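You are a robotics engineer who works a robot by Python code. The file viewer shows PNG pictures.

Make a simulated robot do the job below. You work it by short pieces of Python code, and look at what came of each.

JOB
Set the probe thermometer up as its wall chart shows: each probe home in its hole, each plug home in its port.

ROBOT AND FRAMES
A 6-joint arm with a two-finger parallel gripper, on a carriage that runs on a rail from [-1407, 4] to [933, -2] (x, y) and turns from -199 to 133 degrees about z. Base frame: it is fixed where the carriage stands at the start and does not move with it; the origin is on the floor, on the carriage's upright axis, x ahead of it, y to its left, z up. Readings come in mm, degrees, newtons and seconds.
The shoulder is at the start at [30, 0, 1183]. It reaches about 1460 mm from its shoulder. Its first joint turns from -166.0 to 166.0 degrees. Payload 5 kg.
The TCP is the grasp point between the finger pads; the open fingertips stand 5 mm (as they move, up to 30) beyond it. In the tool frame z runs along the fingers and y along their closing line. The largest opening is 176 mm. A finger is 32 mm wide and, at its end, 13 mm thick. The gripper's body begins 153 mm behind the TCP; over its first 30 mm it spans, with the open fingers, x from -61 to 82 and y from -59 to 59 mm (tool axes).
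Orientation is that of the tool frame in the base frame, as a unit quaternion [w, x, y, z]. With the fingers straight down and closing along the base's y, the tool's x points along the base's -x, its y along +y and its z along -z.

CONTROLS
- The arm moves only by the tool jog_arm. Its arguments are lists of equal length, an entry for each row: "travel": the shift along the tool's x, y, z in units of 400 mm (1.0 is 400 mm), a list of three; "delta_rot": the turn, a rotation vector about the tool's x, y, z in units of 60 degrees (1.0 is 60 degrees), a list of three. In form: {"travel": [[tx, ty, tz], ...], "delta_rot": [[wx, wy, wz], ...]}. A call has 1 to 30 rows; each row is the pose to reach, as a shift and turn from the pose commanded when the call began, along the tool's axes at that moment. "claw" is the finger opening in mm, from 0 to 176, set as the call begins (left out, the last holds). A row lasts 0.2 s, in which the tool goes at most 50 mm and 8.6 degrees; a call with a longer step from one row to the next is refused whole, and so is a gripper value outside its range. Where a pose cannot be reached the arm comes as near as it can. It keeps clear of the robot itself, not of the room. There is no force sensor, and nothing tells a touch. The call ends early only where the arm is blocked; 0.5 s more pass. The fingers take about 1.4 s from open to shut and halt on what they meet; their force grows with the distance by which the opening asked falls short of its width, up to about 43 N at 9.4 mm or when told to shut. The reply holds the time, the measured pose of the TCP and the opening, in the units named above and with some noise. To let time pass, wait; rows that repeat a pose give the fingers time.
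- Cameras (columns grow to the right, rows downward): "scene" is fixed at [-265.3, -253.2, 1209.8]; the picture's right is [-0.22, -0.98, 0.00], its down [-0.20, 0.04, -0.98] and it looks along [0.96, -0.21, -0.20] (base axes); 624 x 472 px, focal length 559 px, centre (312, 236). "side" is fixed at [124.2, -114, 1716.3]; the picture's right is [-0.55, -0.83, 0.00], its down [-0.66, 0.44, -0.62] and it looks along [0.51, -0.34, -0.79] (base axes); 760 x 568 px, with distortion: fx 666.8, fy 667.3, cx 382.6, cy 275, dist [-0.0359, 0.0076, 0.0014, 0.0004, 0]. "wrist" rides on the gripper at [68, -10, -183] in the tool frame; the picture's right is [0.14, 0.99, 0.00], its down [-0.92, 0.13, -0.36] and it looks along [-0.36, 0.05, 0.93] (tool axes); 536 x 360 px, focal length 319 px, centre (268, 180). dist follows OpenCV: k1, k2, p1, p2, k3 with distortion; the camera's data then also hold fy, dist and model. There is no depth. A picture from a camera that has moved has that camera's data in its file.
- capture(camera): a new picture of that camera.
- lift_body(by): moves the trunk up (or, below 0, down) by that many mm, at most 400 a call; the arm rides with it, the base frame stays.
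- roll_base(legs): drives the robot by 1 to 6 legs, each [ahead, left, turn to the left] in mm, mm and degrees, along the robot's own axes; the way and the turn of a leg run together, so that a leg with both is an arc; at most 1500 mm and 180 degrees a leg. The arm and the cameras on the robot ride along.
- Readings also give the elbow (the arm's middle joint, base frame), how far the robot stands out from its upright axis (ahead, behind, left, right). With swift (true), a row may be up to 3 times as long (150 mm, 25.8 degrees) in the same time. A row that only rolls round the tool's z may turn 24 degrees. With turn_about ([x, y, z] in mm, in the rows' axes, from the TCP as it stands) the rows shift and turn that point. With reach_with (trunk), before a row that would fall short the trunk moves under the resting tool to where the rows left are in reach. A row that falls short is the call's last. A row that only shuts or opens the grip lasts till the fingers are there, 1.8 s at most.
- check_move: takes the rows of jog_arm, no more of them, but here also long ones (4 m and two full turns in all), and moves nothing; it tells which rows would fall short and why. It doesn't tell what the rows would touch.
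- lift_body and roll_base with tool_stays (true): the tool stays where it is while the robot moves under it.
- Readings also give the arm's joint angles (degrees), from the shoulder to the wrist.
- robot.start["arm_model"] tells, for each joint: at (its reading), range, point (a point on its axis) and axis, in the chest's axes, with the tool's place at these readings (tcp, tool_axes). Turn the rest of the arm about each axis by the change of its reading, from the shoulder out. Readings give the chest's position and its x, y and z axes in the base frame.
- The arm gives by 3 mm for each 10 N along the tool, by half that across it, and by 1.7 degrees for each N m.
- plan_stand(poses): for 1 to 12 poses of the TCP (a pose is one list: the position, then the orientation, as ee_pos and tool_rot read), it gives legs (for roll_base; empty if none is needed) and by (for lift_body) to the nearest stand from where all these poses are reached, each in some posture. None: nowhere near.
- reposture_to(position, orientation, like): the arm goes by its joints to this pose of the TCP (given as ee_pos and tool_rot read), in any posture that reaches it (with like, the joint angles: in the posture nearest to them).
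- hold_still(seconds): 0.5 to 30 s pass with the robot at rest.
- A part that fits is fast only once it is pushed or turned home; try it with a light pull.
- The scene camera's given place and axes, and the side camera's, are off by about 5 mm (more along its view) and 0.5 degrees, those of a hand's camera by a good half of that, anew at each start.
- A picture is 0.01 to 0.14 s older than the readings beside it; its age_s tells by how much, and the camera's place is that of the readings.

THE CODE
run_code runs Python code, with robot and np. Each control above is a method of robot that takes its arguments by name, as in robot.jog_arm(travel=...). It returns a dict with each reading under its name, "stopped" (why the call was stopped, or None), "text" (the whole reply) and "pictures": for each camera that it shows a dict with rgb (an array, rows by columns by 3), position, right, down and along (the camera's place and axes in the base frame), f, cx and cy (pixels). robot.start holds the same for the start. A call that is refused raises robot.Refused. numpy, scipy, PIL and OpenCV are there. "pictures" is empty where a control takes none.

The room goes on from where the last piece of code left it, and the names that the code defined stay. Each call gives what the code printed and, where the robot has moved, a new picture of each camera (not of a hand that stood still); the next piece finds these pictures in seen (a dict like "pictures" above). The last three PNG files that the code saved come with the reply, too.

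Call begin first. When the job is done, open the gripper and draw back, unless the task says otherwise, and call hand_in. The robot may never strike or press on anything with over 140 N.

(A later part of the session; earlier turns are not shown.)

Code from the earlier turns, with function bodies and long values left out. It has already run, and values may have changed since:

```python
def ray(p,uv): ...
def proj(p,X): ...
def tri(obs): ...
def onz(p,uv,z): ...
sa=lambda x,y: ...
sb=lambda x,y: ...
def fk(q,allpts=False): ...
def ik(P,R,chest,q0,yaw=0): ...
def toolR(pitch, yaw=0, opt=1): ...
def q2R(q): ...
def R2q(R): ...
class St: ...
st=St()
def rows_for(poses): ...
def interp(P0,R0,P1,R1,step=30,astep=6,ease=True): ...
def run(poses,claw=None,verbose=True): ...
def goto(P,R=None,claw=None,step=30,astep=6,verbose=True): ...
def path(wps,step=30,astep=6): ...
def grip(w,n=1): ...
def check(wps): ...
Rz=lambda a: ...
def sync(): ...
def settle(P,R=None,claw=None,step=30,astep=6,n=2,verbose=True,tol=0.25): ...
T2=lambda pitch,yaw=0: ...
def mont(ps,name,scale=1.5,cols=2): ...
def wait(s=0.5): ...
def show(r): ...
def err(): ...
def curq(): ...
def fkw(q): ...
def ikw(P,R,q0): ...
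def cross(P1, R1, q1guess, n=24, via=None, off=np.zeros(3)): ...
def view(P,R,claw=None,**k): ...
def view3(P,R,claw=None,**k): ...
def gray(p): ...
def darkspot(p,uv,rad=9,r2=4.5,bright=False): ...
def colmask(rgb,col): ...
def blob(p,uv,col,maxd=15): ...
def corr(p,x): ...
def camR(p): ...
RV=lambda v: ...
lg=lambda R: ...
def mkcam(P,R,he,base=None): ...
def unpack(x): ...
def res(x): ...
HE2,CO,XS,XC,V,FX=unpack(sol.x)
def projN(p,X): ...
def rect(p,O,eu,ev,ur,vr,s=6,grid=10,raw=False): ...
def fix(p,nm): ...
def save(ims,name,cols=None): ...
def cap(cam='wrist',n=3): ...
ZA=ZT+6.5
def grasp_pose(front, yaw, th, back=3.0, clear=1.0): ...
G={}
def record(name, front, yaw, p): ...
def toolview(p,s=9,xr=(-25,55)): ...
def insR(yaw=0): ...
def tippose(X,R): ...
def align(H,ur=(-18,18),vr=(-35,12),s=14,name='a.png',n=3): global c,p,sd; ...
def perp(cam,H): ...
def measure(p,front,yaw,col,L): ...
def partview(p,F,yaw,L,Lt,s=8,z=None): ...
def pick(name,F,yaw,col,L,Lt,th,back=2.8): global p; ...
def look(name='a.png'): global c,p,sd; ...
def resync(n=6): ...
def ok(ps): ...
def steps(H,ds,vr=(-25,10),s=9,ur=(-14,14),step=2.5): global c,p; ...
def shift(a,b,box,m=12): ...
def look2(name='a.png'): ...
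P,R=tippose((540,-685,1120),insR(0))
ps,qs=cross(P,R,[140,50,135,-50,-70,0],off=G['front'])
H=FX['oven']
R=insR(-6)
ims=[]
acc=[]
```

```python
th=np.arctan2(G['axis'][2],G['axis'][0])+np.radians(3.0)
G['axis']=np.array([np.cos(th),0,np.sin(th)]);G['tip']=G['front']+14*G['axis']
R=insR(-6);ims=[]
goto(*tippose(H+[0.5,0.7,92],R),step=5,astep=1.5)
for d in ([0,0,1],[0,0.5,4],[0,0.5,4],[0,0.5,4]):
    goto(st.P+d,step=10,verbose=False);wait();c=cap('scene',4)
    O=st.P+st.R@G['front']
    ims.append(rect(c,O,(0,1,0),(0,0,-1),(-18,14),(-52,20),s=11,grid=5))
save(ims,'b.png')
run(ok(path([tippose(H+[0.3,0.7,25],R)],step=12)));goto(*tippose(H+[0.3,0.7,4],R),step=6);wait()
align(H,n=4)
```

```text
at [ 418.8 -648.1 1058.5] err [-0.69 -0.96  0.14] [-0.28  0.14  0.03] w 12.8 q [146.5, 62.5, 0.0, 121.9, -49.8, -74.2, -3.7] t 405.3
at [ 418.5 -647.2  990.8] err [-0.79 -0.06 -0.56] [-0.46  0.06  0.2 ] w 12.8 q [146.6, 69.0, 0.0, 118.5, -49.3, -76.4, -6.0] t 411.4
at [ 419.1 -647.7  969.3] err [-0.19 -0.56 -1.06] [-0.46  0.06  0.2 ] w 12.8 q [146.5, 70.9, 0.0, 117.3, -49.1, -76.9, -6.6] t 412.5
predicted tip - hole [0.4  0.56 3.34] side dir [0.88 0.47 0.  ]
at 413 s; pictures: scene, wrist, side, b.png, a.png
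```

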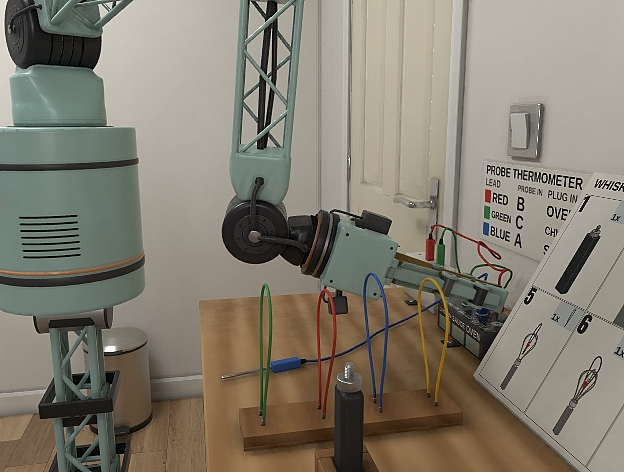

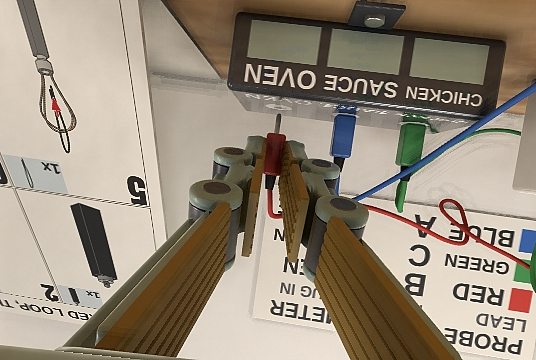

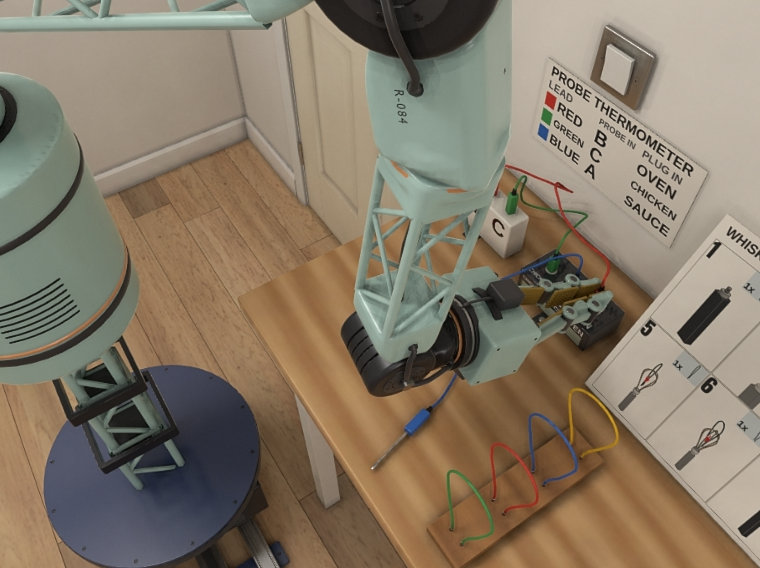

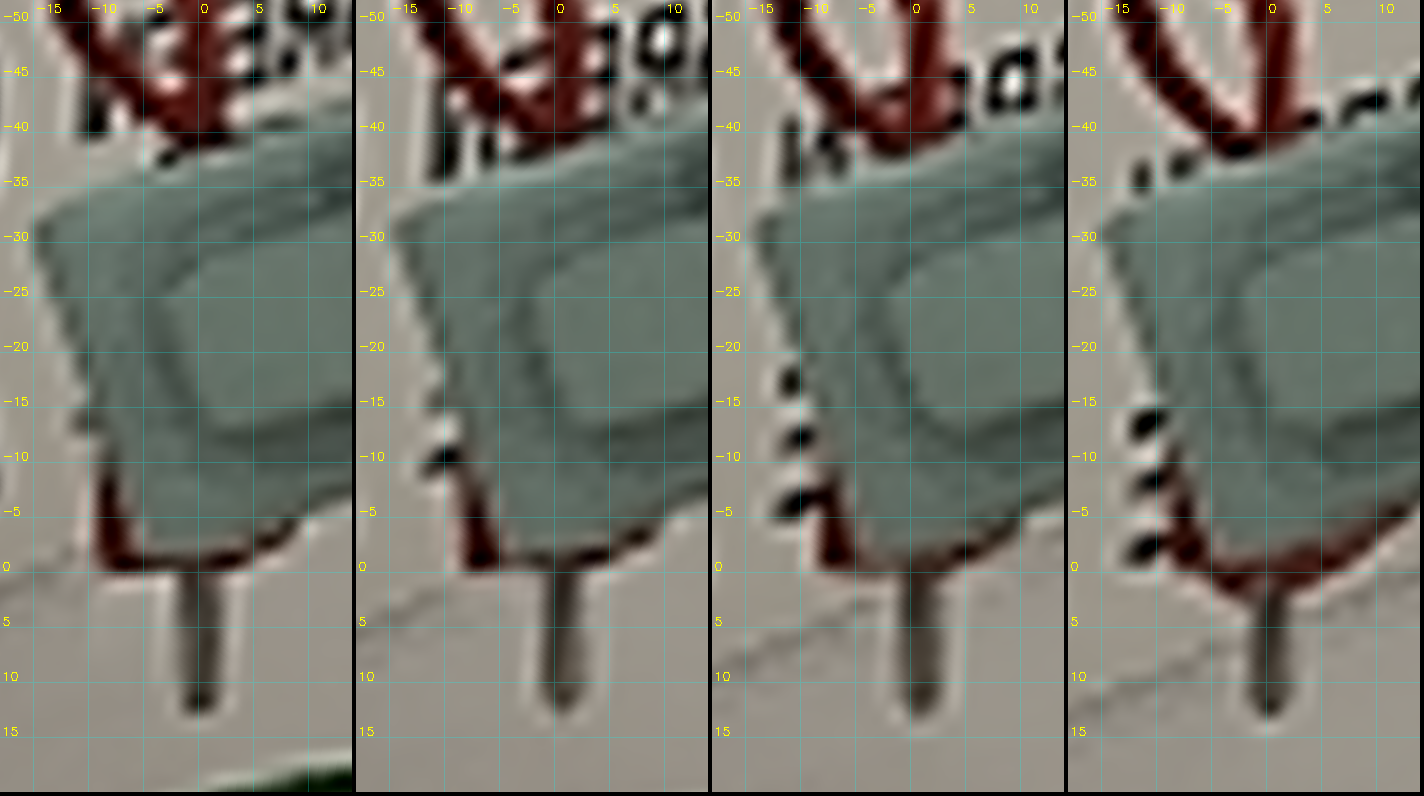

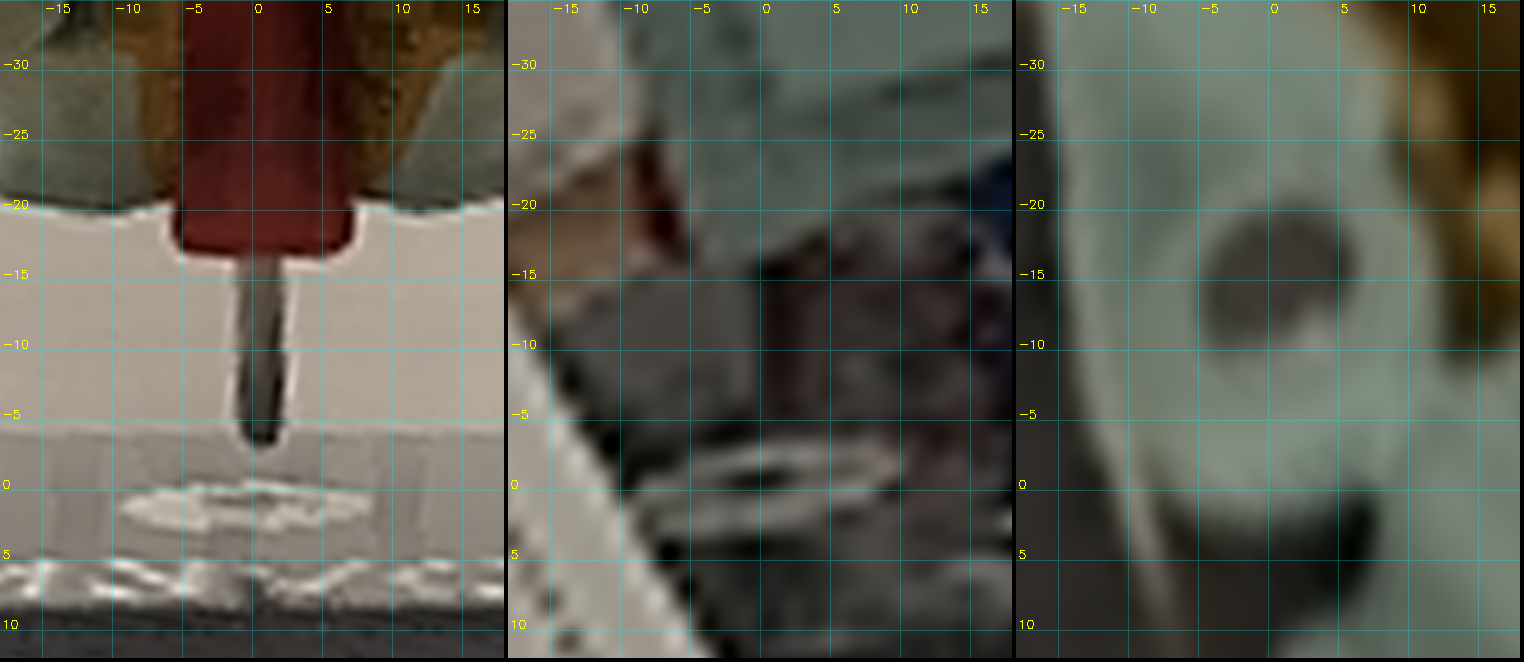

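```python
goto(st.P+[-1.1,-0.9,-1.5],step=4);wait()
align(H,n=4)
```

```text
at [ 415.9 -647.5  967.9] err [-2.29  0.54 -0.96] [-0.46  0.06  0.2 ] w 12.8 q [146.5, 71.0, 0.0, 117.0, -49.2, -76.7, -6.5] t 413.6
predicted tip - hole [-1.39 -0.14  1.94] side dir [0.88 0.47 0.  ]
at 414 s; pictures: scene, wrist, side, a.png
```

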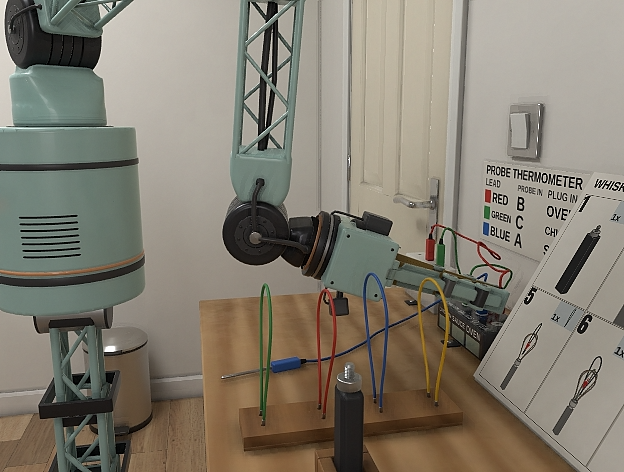

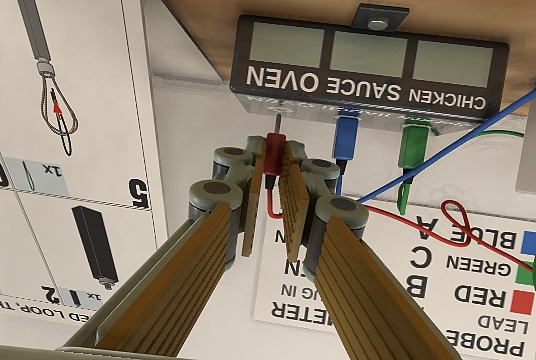

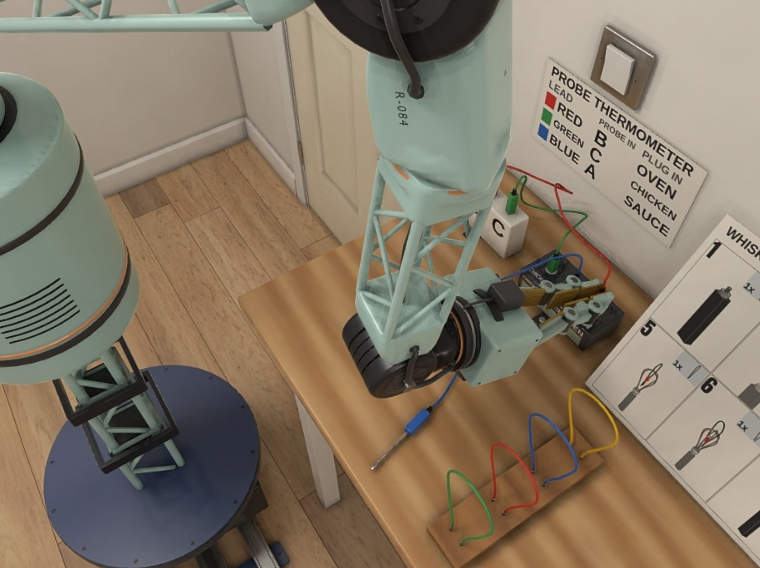

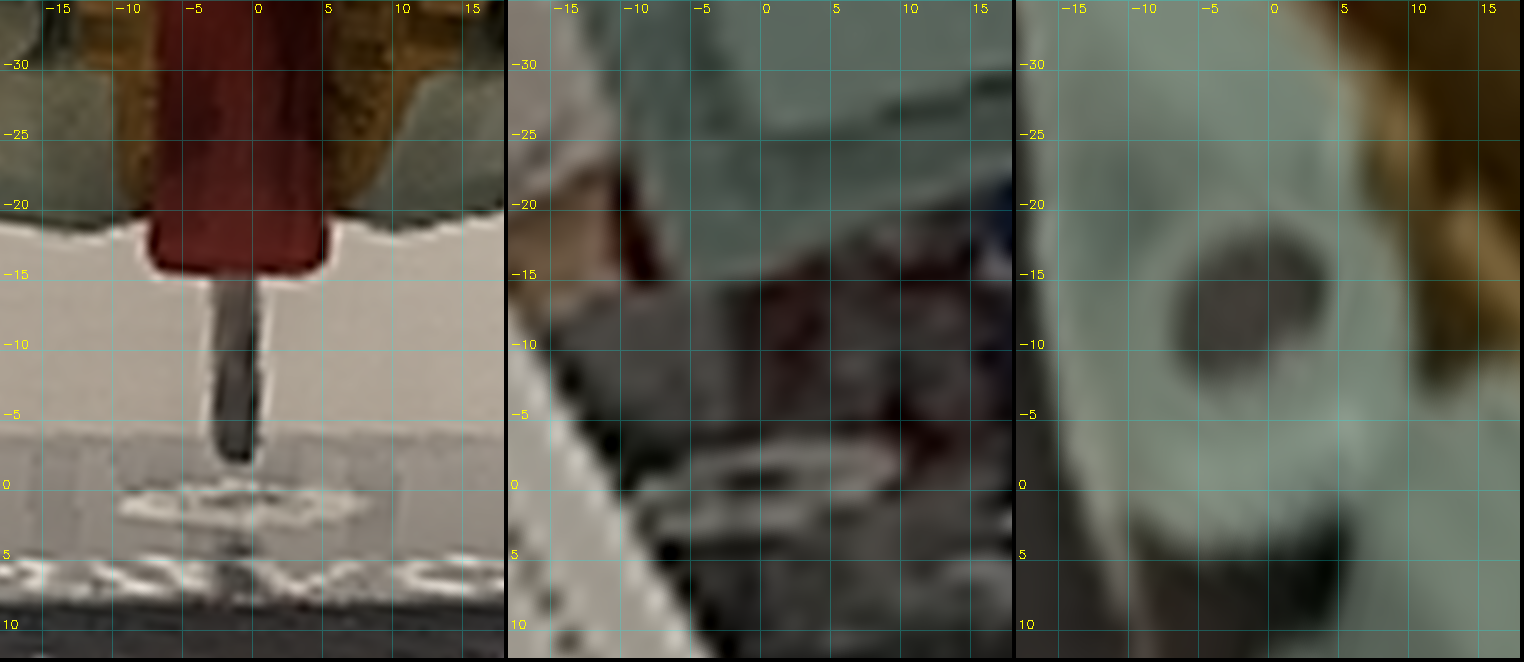

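```python
steps(H,[np.array([0.3,0.2,-2]),-2,-2,-2],s=12)
```

```text
cmd -2.0 true -1.20  side -0.15 read [ 0.21 -0.76 -0.76] [-0.39  0.12  0.15] 12.8
cmd -4.0 true -3.07  side -0.23 read [-0.19 -0.56 -0.66] [-0.21  0.07  0.08] 12.8
cmd -6.0 true -4.74  side -0.13 read [ 0.11  0.34 -0.16] [-0.17  0.02  0.02] 12.8
cmd -8.0 true -5.67  side -0.14 read [ 0.41 -0.56  1.24] [-0.28  0.    0.13] 12.8
at 418 s; pictures: scene, wrist, side, a.png
```

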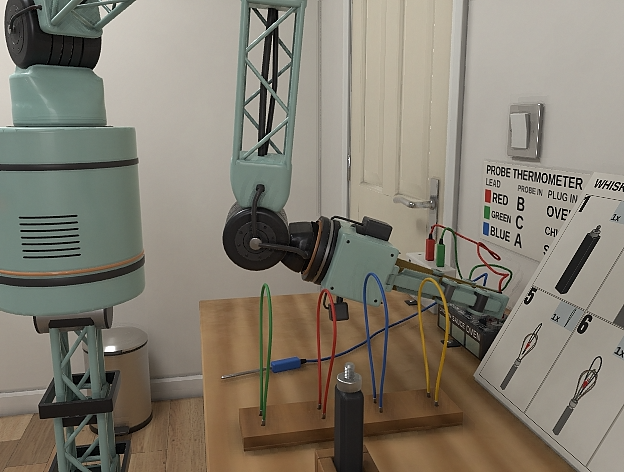

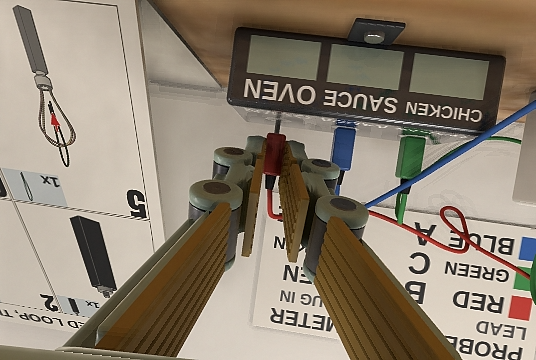

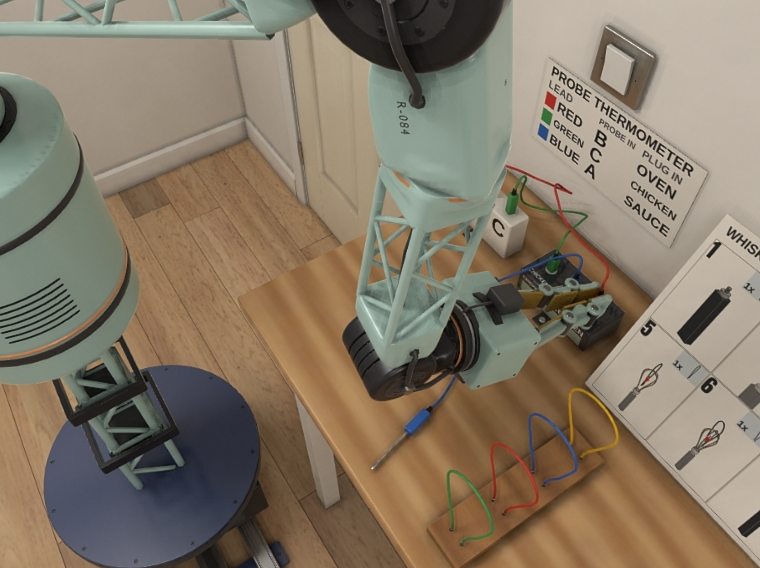

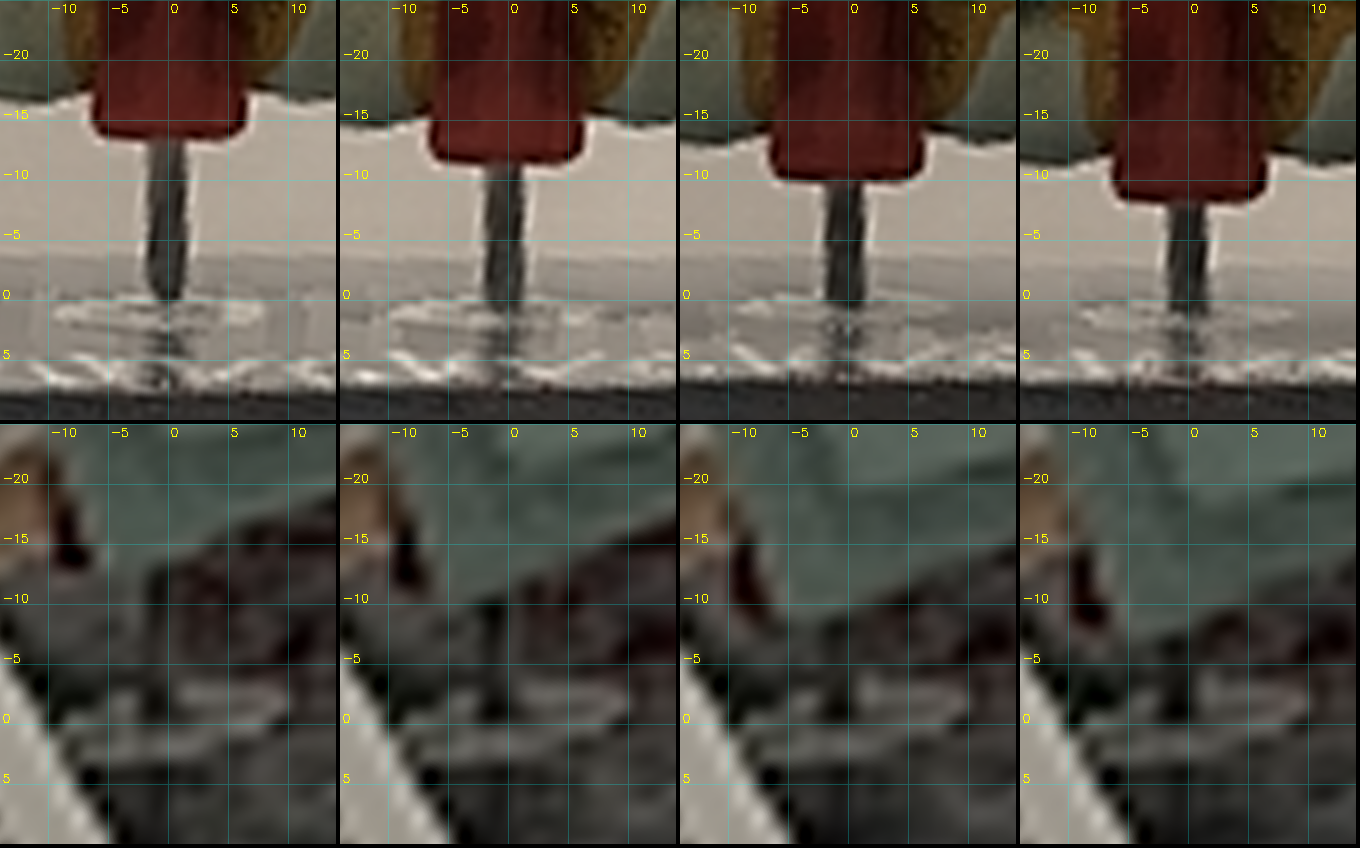

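```python
steps(H,[-4,-4,-2.5,-2,-1.2,-1],s=10)
```

```text
cmd -4.0 true -2.87  side -0.23 read [-0.49  0.34  2.04] [-0.35 -0.06  0.18] 12.8
cmd -8.0 true -4.08  side -0.29 read [0.31 0.84 3.64] [-0.57  0.09  0.08] 12.8
cmd -10.5 true -6.58  side -0.23 read [-0.59 -0.46  3.44] [-0.57  0.09  0.08] 12.8
cmd -12.5 true -7.76  side -0.23 read [-0.29 -0.56  4.04] [-0.8   0.1   0.08] 12.8
cmd -13.7 true -7.37  side 0.06 read [-0.29 -0.56  5.24] [-0.8   0.1   0.08] 12.8
cmd -14.7 true -7.26  side 0.16 read [-0.29 -0.46  6.14] [-1.09  0.14  0.26] 12.8
at 424 s; pictures: scene, wrist, side, a.png
```

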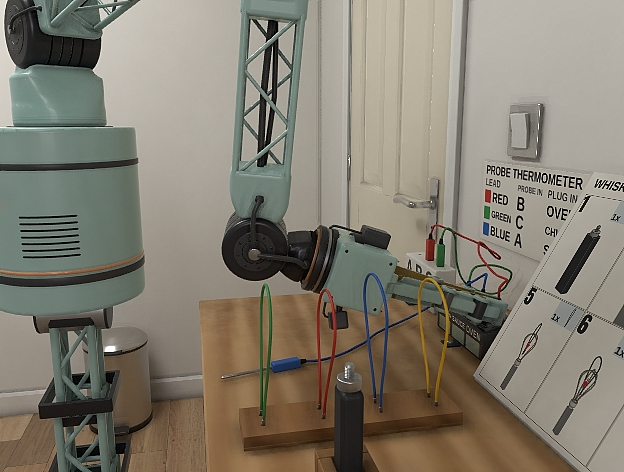

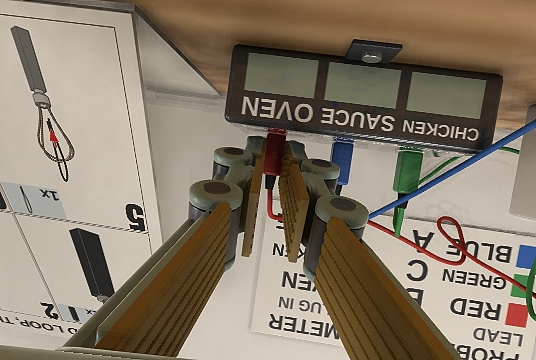

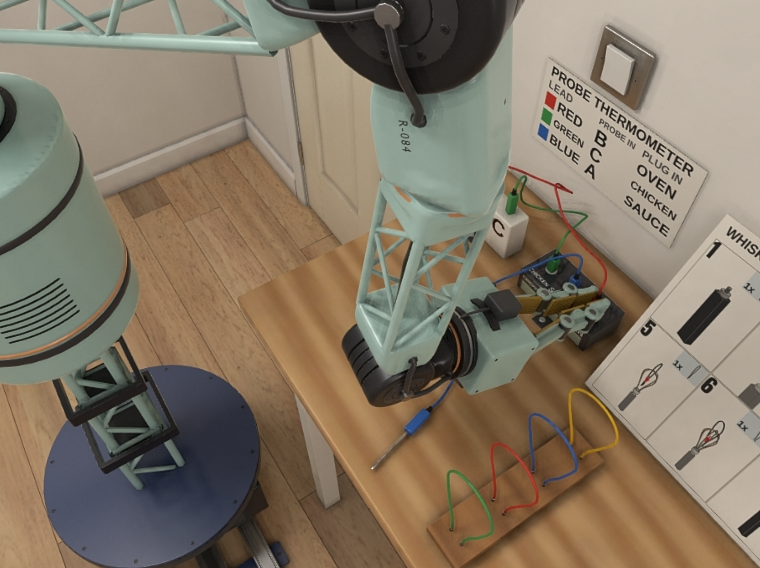

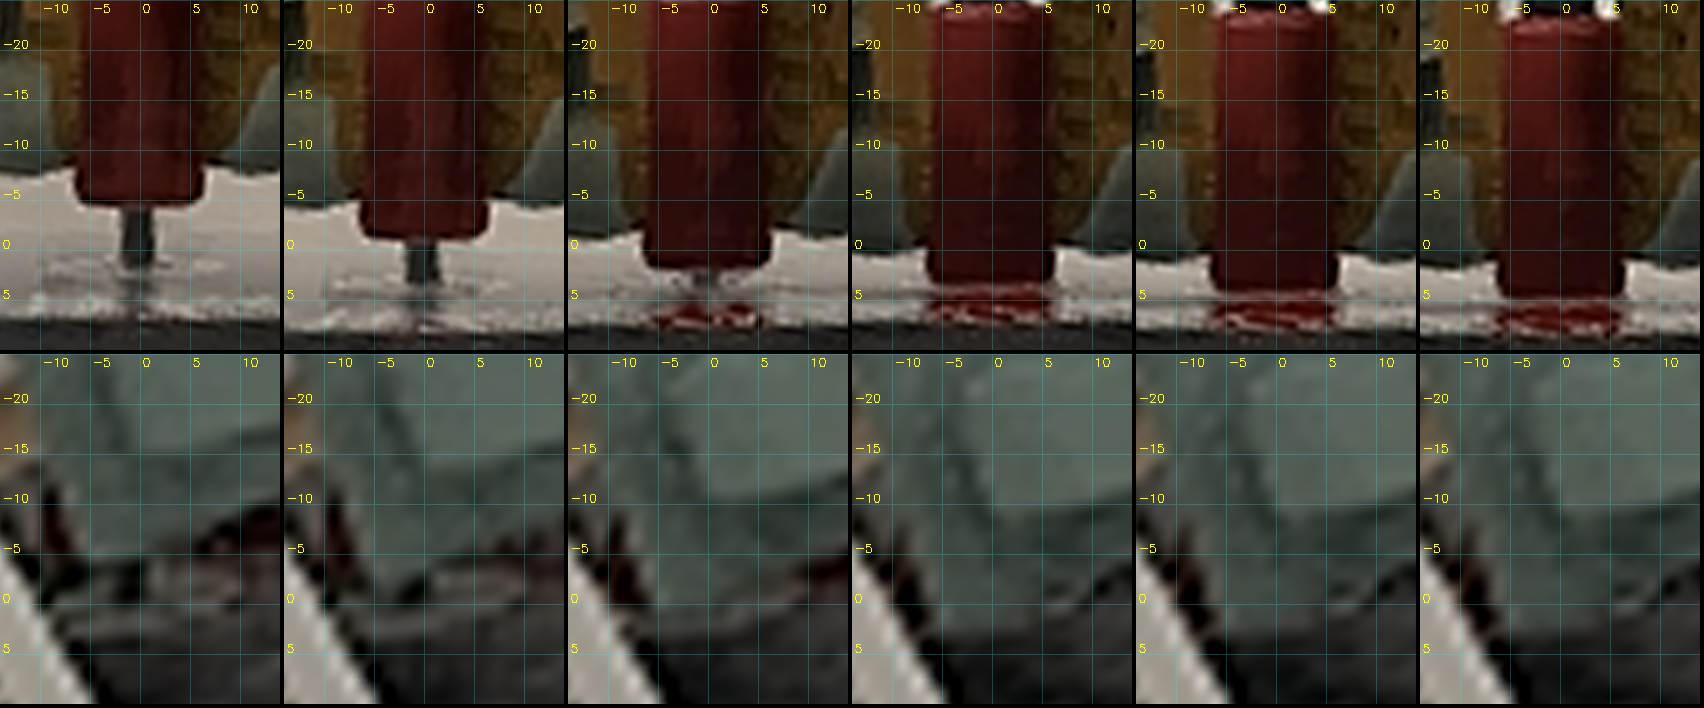

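```python
steps(H,[6.4,1.0,-5.5,4.3],s=10)
grip(24);wait()
goto(st.P-st.R[:,2]*45+[0,0,3],step=8);wait()
run(ok(path([((462,-585,975),T2(76,0))],step=10,astep=3)),claw=60);wait()
p=cap();c=cap('scene')
save([rect(p,FX['sauce'],(1,0,0),(0,0,-1),(-62,62),(-45,12),s=13,grid=5)],'b.png')
```

```text
cmd 6.4 true 0.63  side 0.46 read [-0.29 -0.86  0.14] [-0.33  0.09 -0.03] 12.8
cmd 7.4 true 0.67  side 0.65 read [-0.29 -0.96 -0.76] [-0.17  0.02  0.02] 12.8
cmd 1.9 true 0.21  side 0.29 read [-0.29 -0.56  4.34] [-0.86  0.13  0.26] 12.8
cmd 6.2 true 0.81  side 0.94 read [-0.39 -0.76  0.24] [-0.47 -0.07  0.29] 12.8
at [ 417.5 -647.3  953.3] err [-0.99  0.54  0.94] [-0.4  -0.14  0.33] w 23.8 q [146.6, 72.5, 0.0, 116.0, -49.4, -77.0, -6.7] t 429.7
at [ 421.5 -605.5  969.4] err [-1.44 -0.   -0.53] [-0.28  0.04 -0.1 ] w 23.8 q [149.8, 71.1, 0.0, 120.2, -51.7, -78.2, -9.4] t 431.9
at [ 460.8 -584.3  975.5] err [-1.2  0.7  0.5] [-0.11 -0.2  -0.26] w 59.5 q [152.1, 73.2, 0.0, 121.3, -59.9, -83.1, -12.7] t 433.8
at 434 s; pictures: scene, wrist, side, a.png, b.png
```

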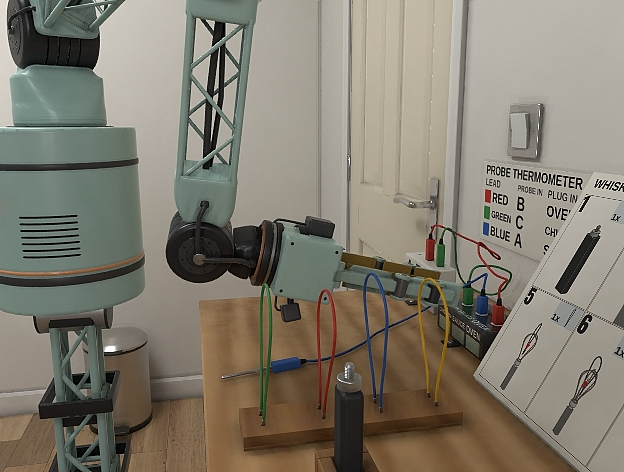

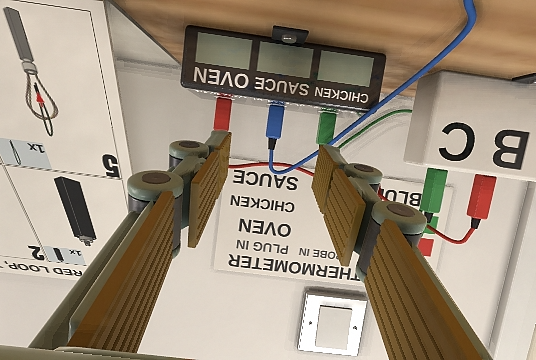

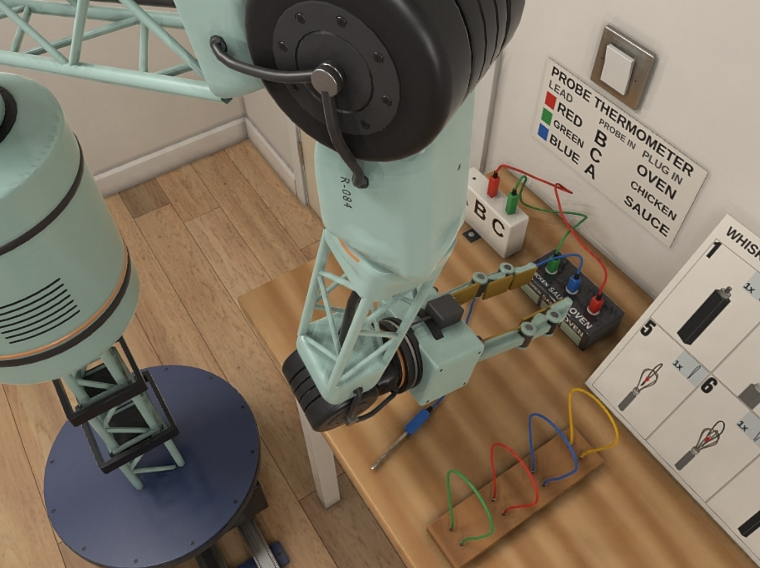

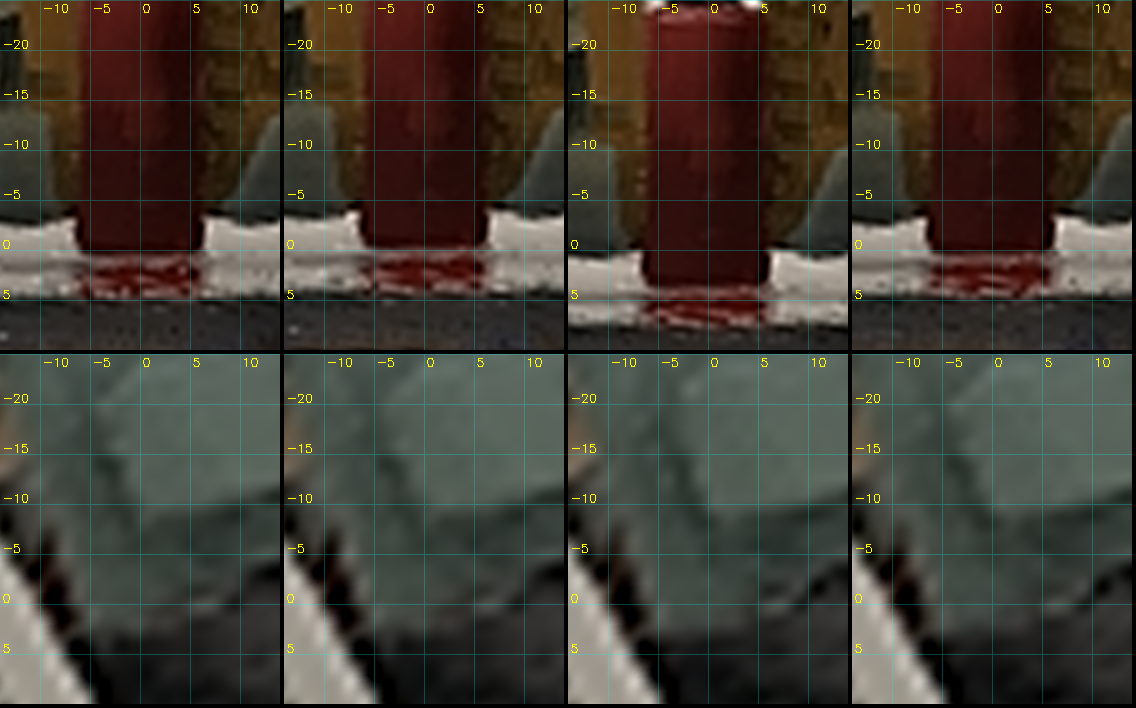

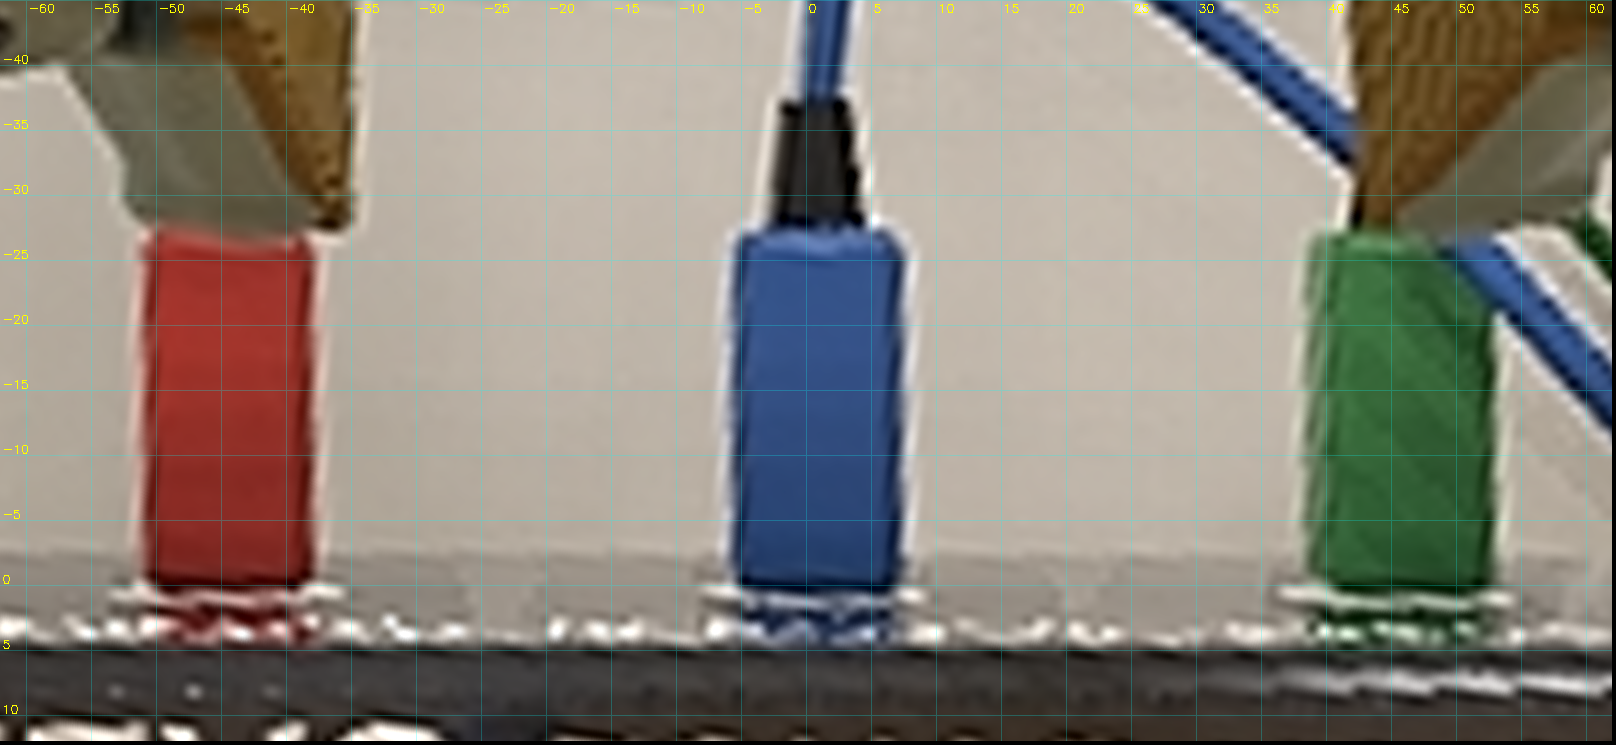

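```python
run(ok(path([((470,-570,1070),T2(72,0))],step=15)),claw=28)
F,yaw=np.array([425,-346.5]),13.
P,R=grasp_pose(F,yaw,20,back=5)
ps,qs=cross(P+[20,-30,170],R,[135,45,115,-25,35,-35]);print(qs[[0,4,8,12,16,20,-1]])
run(ok(ps))
run(ok(path([(P+[0,0,100],R),(P+[0,0,25],R)],step=15)));wait();p=cap()
F,yaw=measure(p,F,yaw,'b',40)
save([partview(p,F,yaw,40,70,7),partview(p,F,yaw,40,70,7,ZA)],'a.png')
```

```text
at [ 468.1 -568.8 1070. ] err [-1.9  1.2  0. ] [-0.64 -0.23 -0.04] w 27.6 q [152.5, 62.4, 0.0, 128.8, -60.3, -77.9, -9.9] t 436.2
[[152.12  59.58 130.2  -58.8  -72.52 -10.94]
 [149.56  50.89 132.83 -53.47 -53.47 -14.49]
 [145.44  44.44 132.77 -48.14 -34.42 -18.04]
 [140.78  40.66 130.47 -42.81 -15.37 -21.59]
 [136.56  39.66 126.1  -37.48   3.68 -25.14]
 [133.66  41.3  119.74 -32.14  22.73 -28.69]
 [132.76  44.09 113.74 -28.15  37.02 -31.36]]
at [ 450.  -403.4 1079.8] err [-1.51  1.29 -1.9 ] [-0.25  0.06  0.05] w 27.6 q [133.0, 44.2, 0.0, 113.8, -28.1, 36.7, -31.6] t 441.7
at [ 432.  -374.6  935.1] err [ 0.49  0.09 -1.6 ] [-0.25  0.06  0.05] w 27.6 q [135.7, 56.1, 0.0, 113.1, -39.9, 27.0, -20.8] t 444.4
front [ 424.39 -346.85  892.8 ] yaw 13.7 len 39.6 wid 12.4
at 445 s; pictures: scene, wrist, side, a.png
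```

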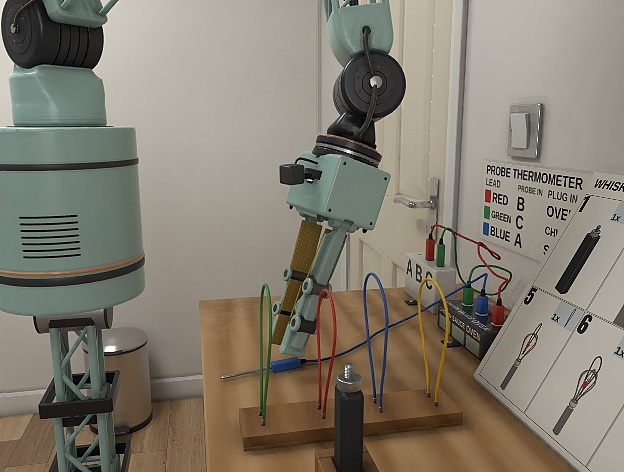

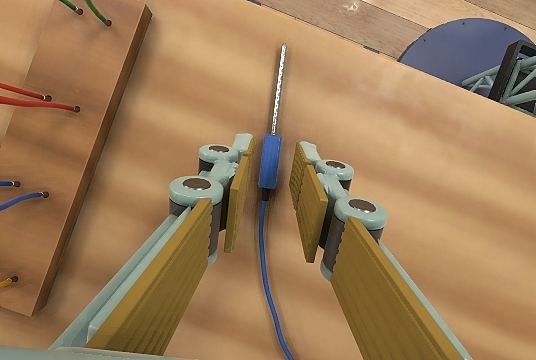

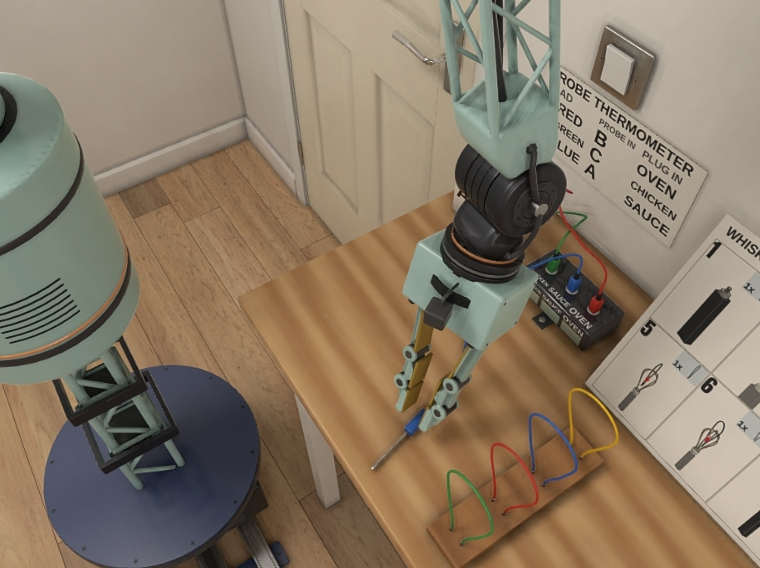

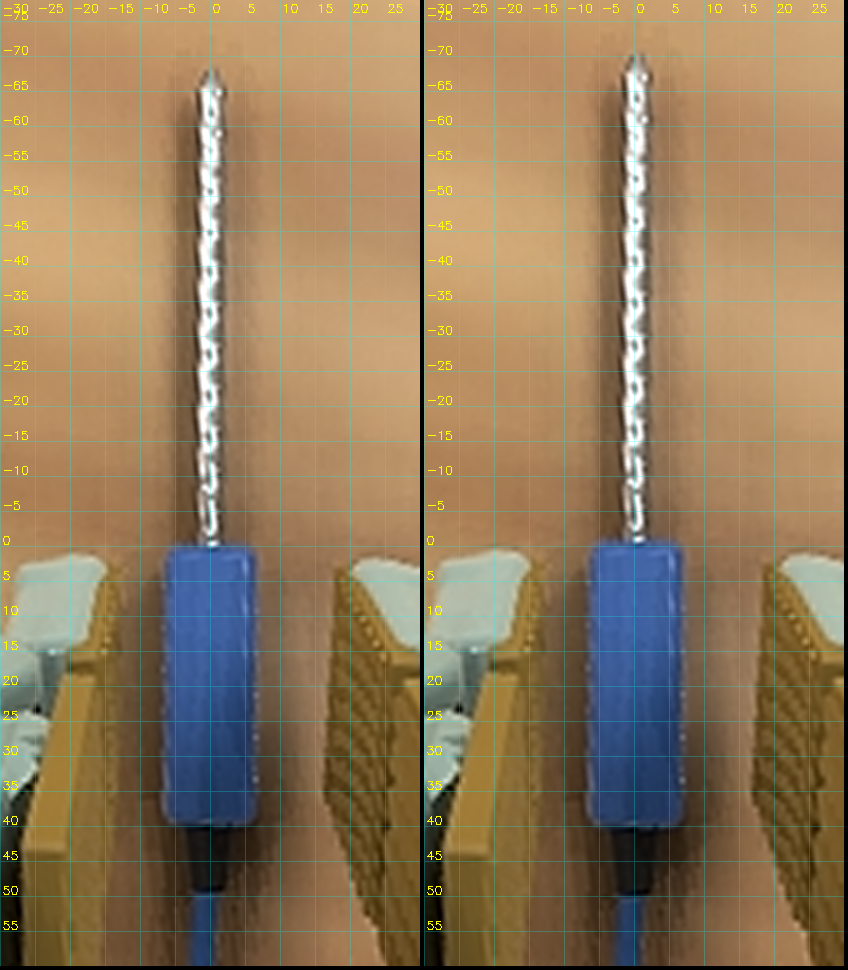

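```python
st.P=st.P+[0,0,-0.8]
pick('bprobe',F,13.5,'b',40,70,20,back=5)
st.P=st.P+[0,0,0.8]
G['tip'][1]=0.6
```

```text
at [ 431.3 -375.   913.2] err [ 0.15 -0.03  1.3 ] [-0.24 -0.02  0.02] w 27.6 q [135.8, 58.1, 0.0, 112.5, -42.1, 25.7, -18.9] t 446.3
front [ 424.68 -347.19  892.8 ] yaw 14.1 len 39.6 wid 12.6
at [ 430.5 -375.8  911.5] err [-0.65 -0.83 -0.4 ] [-0.49 -0.12 -0.08] w 12.8 q [135.8, 58.1, 0.0, 112.6, -42.2, 25.4, -18.8] t 447.7
{'front': array([17.96,  0.47, 33.18]), 'axis': array([0.94, 0.  , 0.34]), 'name': 'bprobe', 'tip': array([30.83,  0.3 , 35.26]), 'L': 14}
at [ 430.4 -374.1  942. ] err [-0.75  0.87  0.1 ] [-0.15  0.03  0.28] w 12.8 q [135.8, 55.6, 0.0, 113.3, -40.0, 27.1, -21.5] t 449.4
at 450 s; pictures: scene, wrist, side, a.png
```

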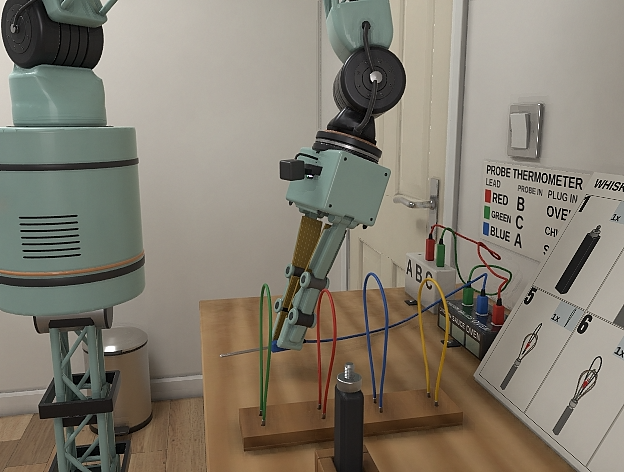

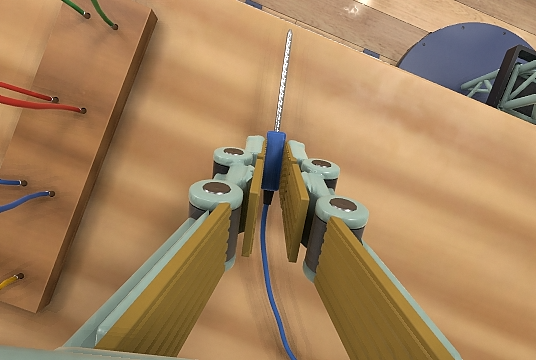

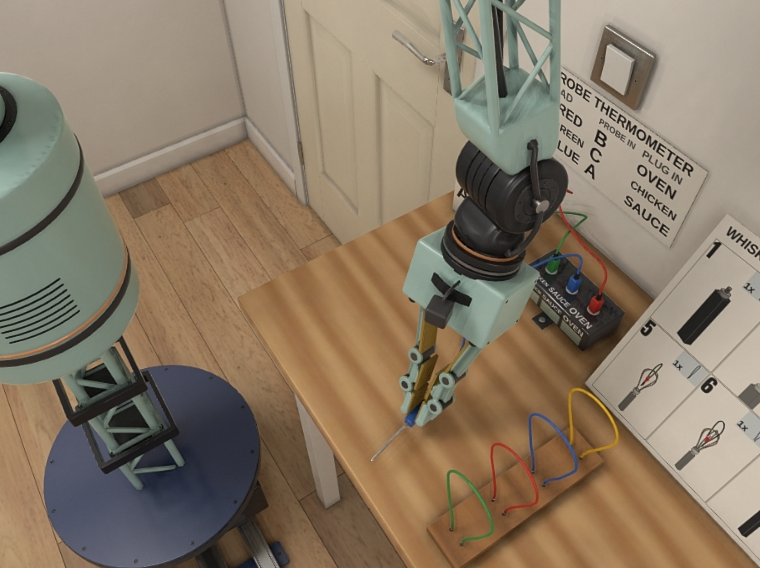

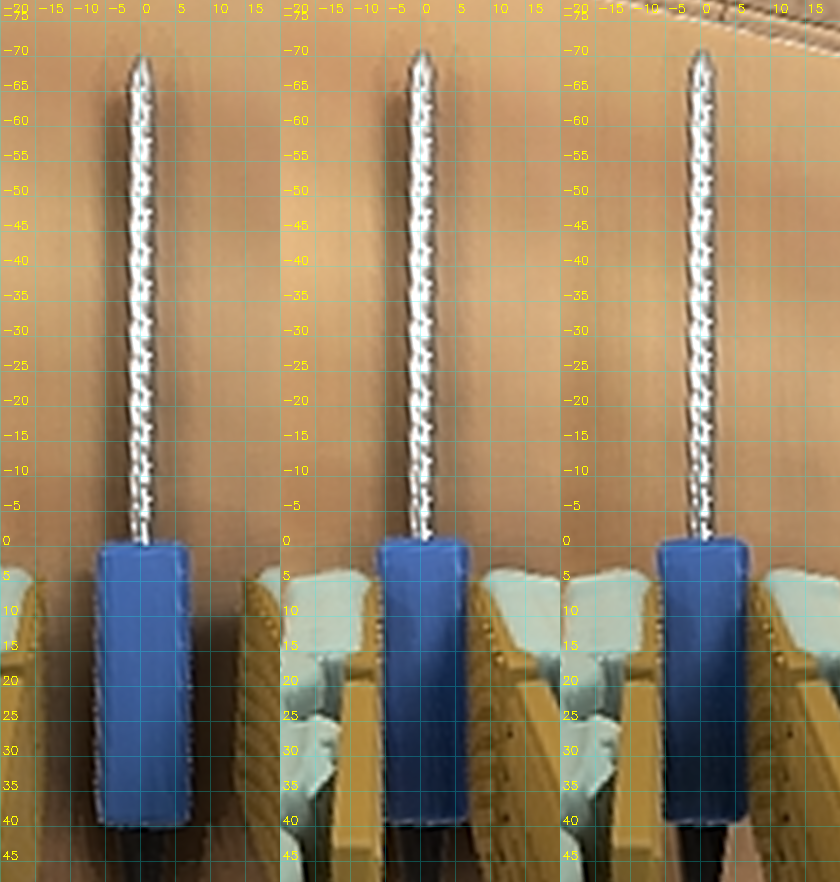

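```python
G['front']=G['front']+0.5*G['axis'];G['tip']=G['tip']+0.5*G['axis']
run(ok(path([((480,-410,985),st.R),((590,-470,1015),T2(-20,5))],step=15)))
P,R=tippose((660,-600,995),insR(12))
ps,qs=cross(P,R,[140,59,143,-55,-85,-20],off=G['front']);print(qs[[0,6,12,18,-1]])
print(np.array([P_+R_@G['tip'] for P_,R_ in ps])[::4])
run(ok(ps));wait();look()
```

```text
at [ 589.5 -470.6 1014.8] err [-0.5 -0.6 -0.2] [-0.35 -0.04  0.26] w 12.8 q [121.4, 48.8, 0.0, 116.4, -22.0, 32.6, -16.7] t 453.2
[[121.11  47.34 118.91 -23.64  28.3  -16.39]
 [123.99  41.11 131.72 -33.35   0.09 -17.33]
 [131.46  41.44 139.64 -43.07 -28.12 -18.26]
 [139.66  49.09 142.73 -52.79 -56.33 -19.2 ]
 [143.74  60.3  141.28 -60.89 -79.84 -19.98]]
[[ 582.16 -378.62  989.01]
 [ 585.35 -409.88  984.84]
 [ 593.34 -445.05  981.71]
 [ 606.11 -483.07  980.45]
 [ 623.16 -523.53  981.93]
 [ 643.56 -566.4   987.37]]
at [ 653.  -574.2 1093. ] err [-1.2   1.38 -0.68] [-0.41 -0.2   0.21] w 12.8 q [144.1, 60.5, 0.0, 141.0, -61.6, -80.0, -19.9] t 459.1
at 460 s; pictures: scene, wrist, side, a.png
```

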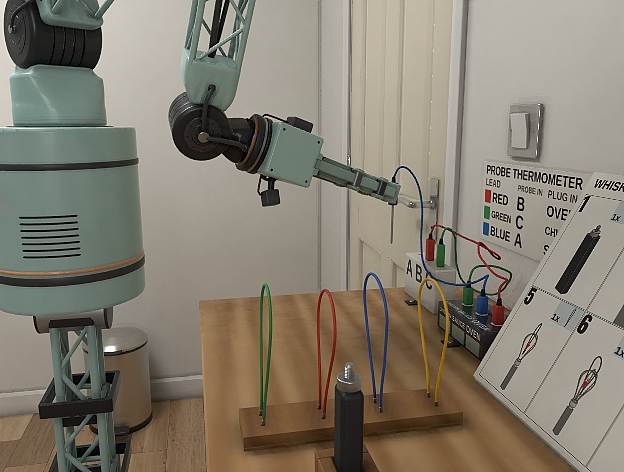

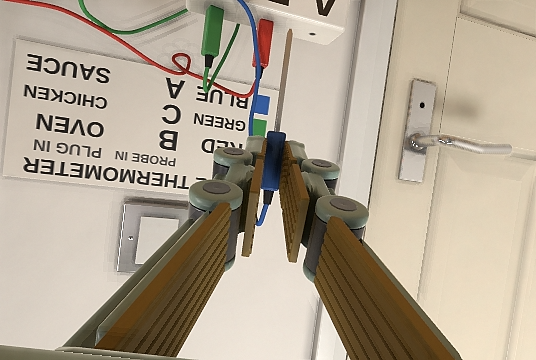

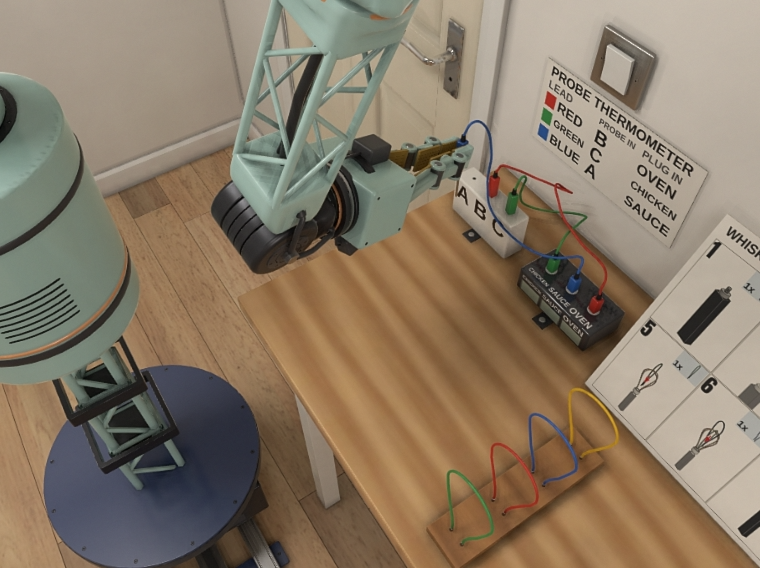

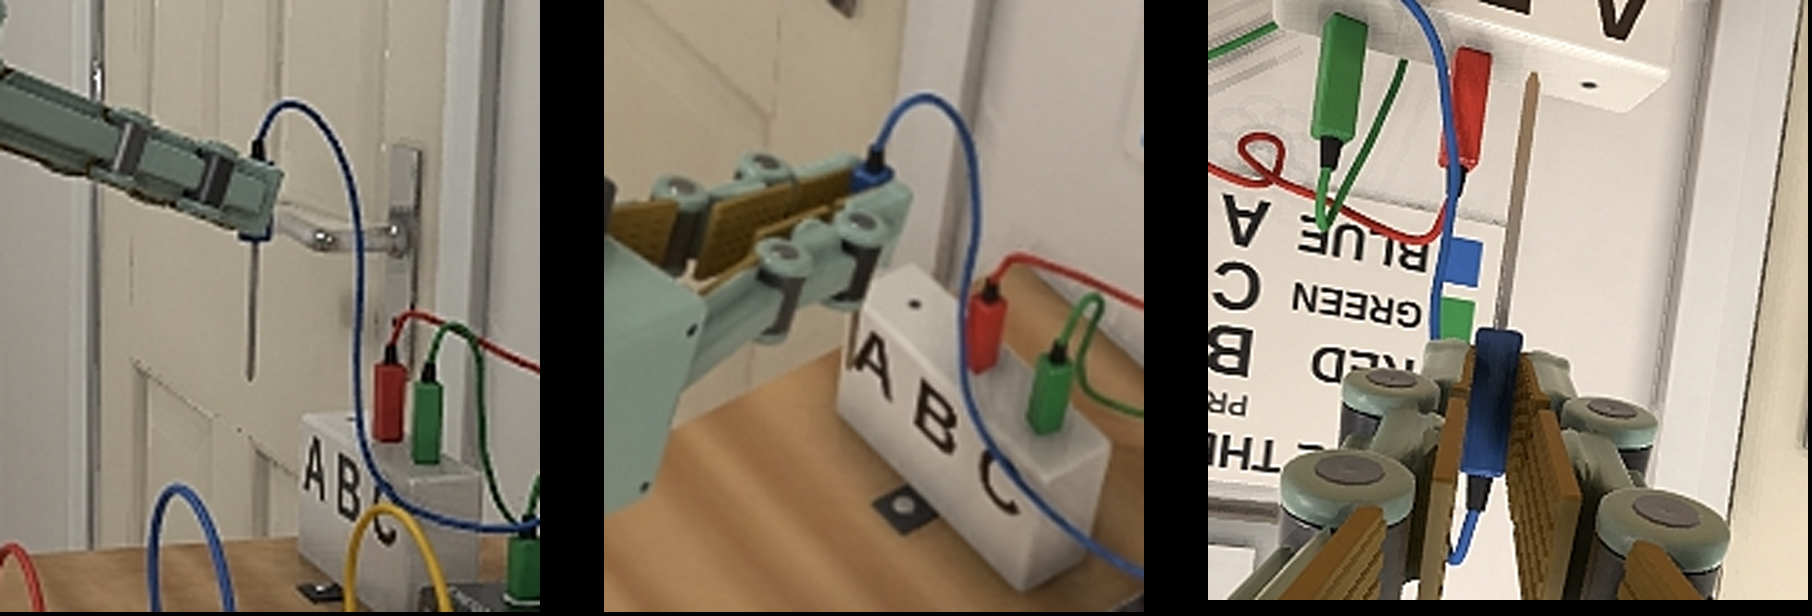

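```python
H=FX['A'];R=insR(0)
run(ok(path([tippose((708,-620,995),insR(12)),tippose((705,-660,990),insR(4)),tippose(H+[0.3,0.3,22],R),tippose(H+[0.3,0.3,8],R)],step=10,astep=3)));wait();look('b.png')
align(H,ur=(-15,15),vr=(-85,10),s=10)
```

```text
at [ 701.  -646.7 1067.9] err [ 0.18 -0.44  0.19] [-0.37  0.18 -0.03] w 12.8 q [127.6, 64.9, 0.0, 144.1, -35.5, -93.9, -17.5] t 462.8
predicted tip - hole [ 0.3  -0.05  7.92] side dir [0.7  0.72 0.  ]
at 463 s; pictures: scene, wrist, side, b.png, a.png
```

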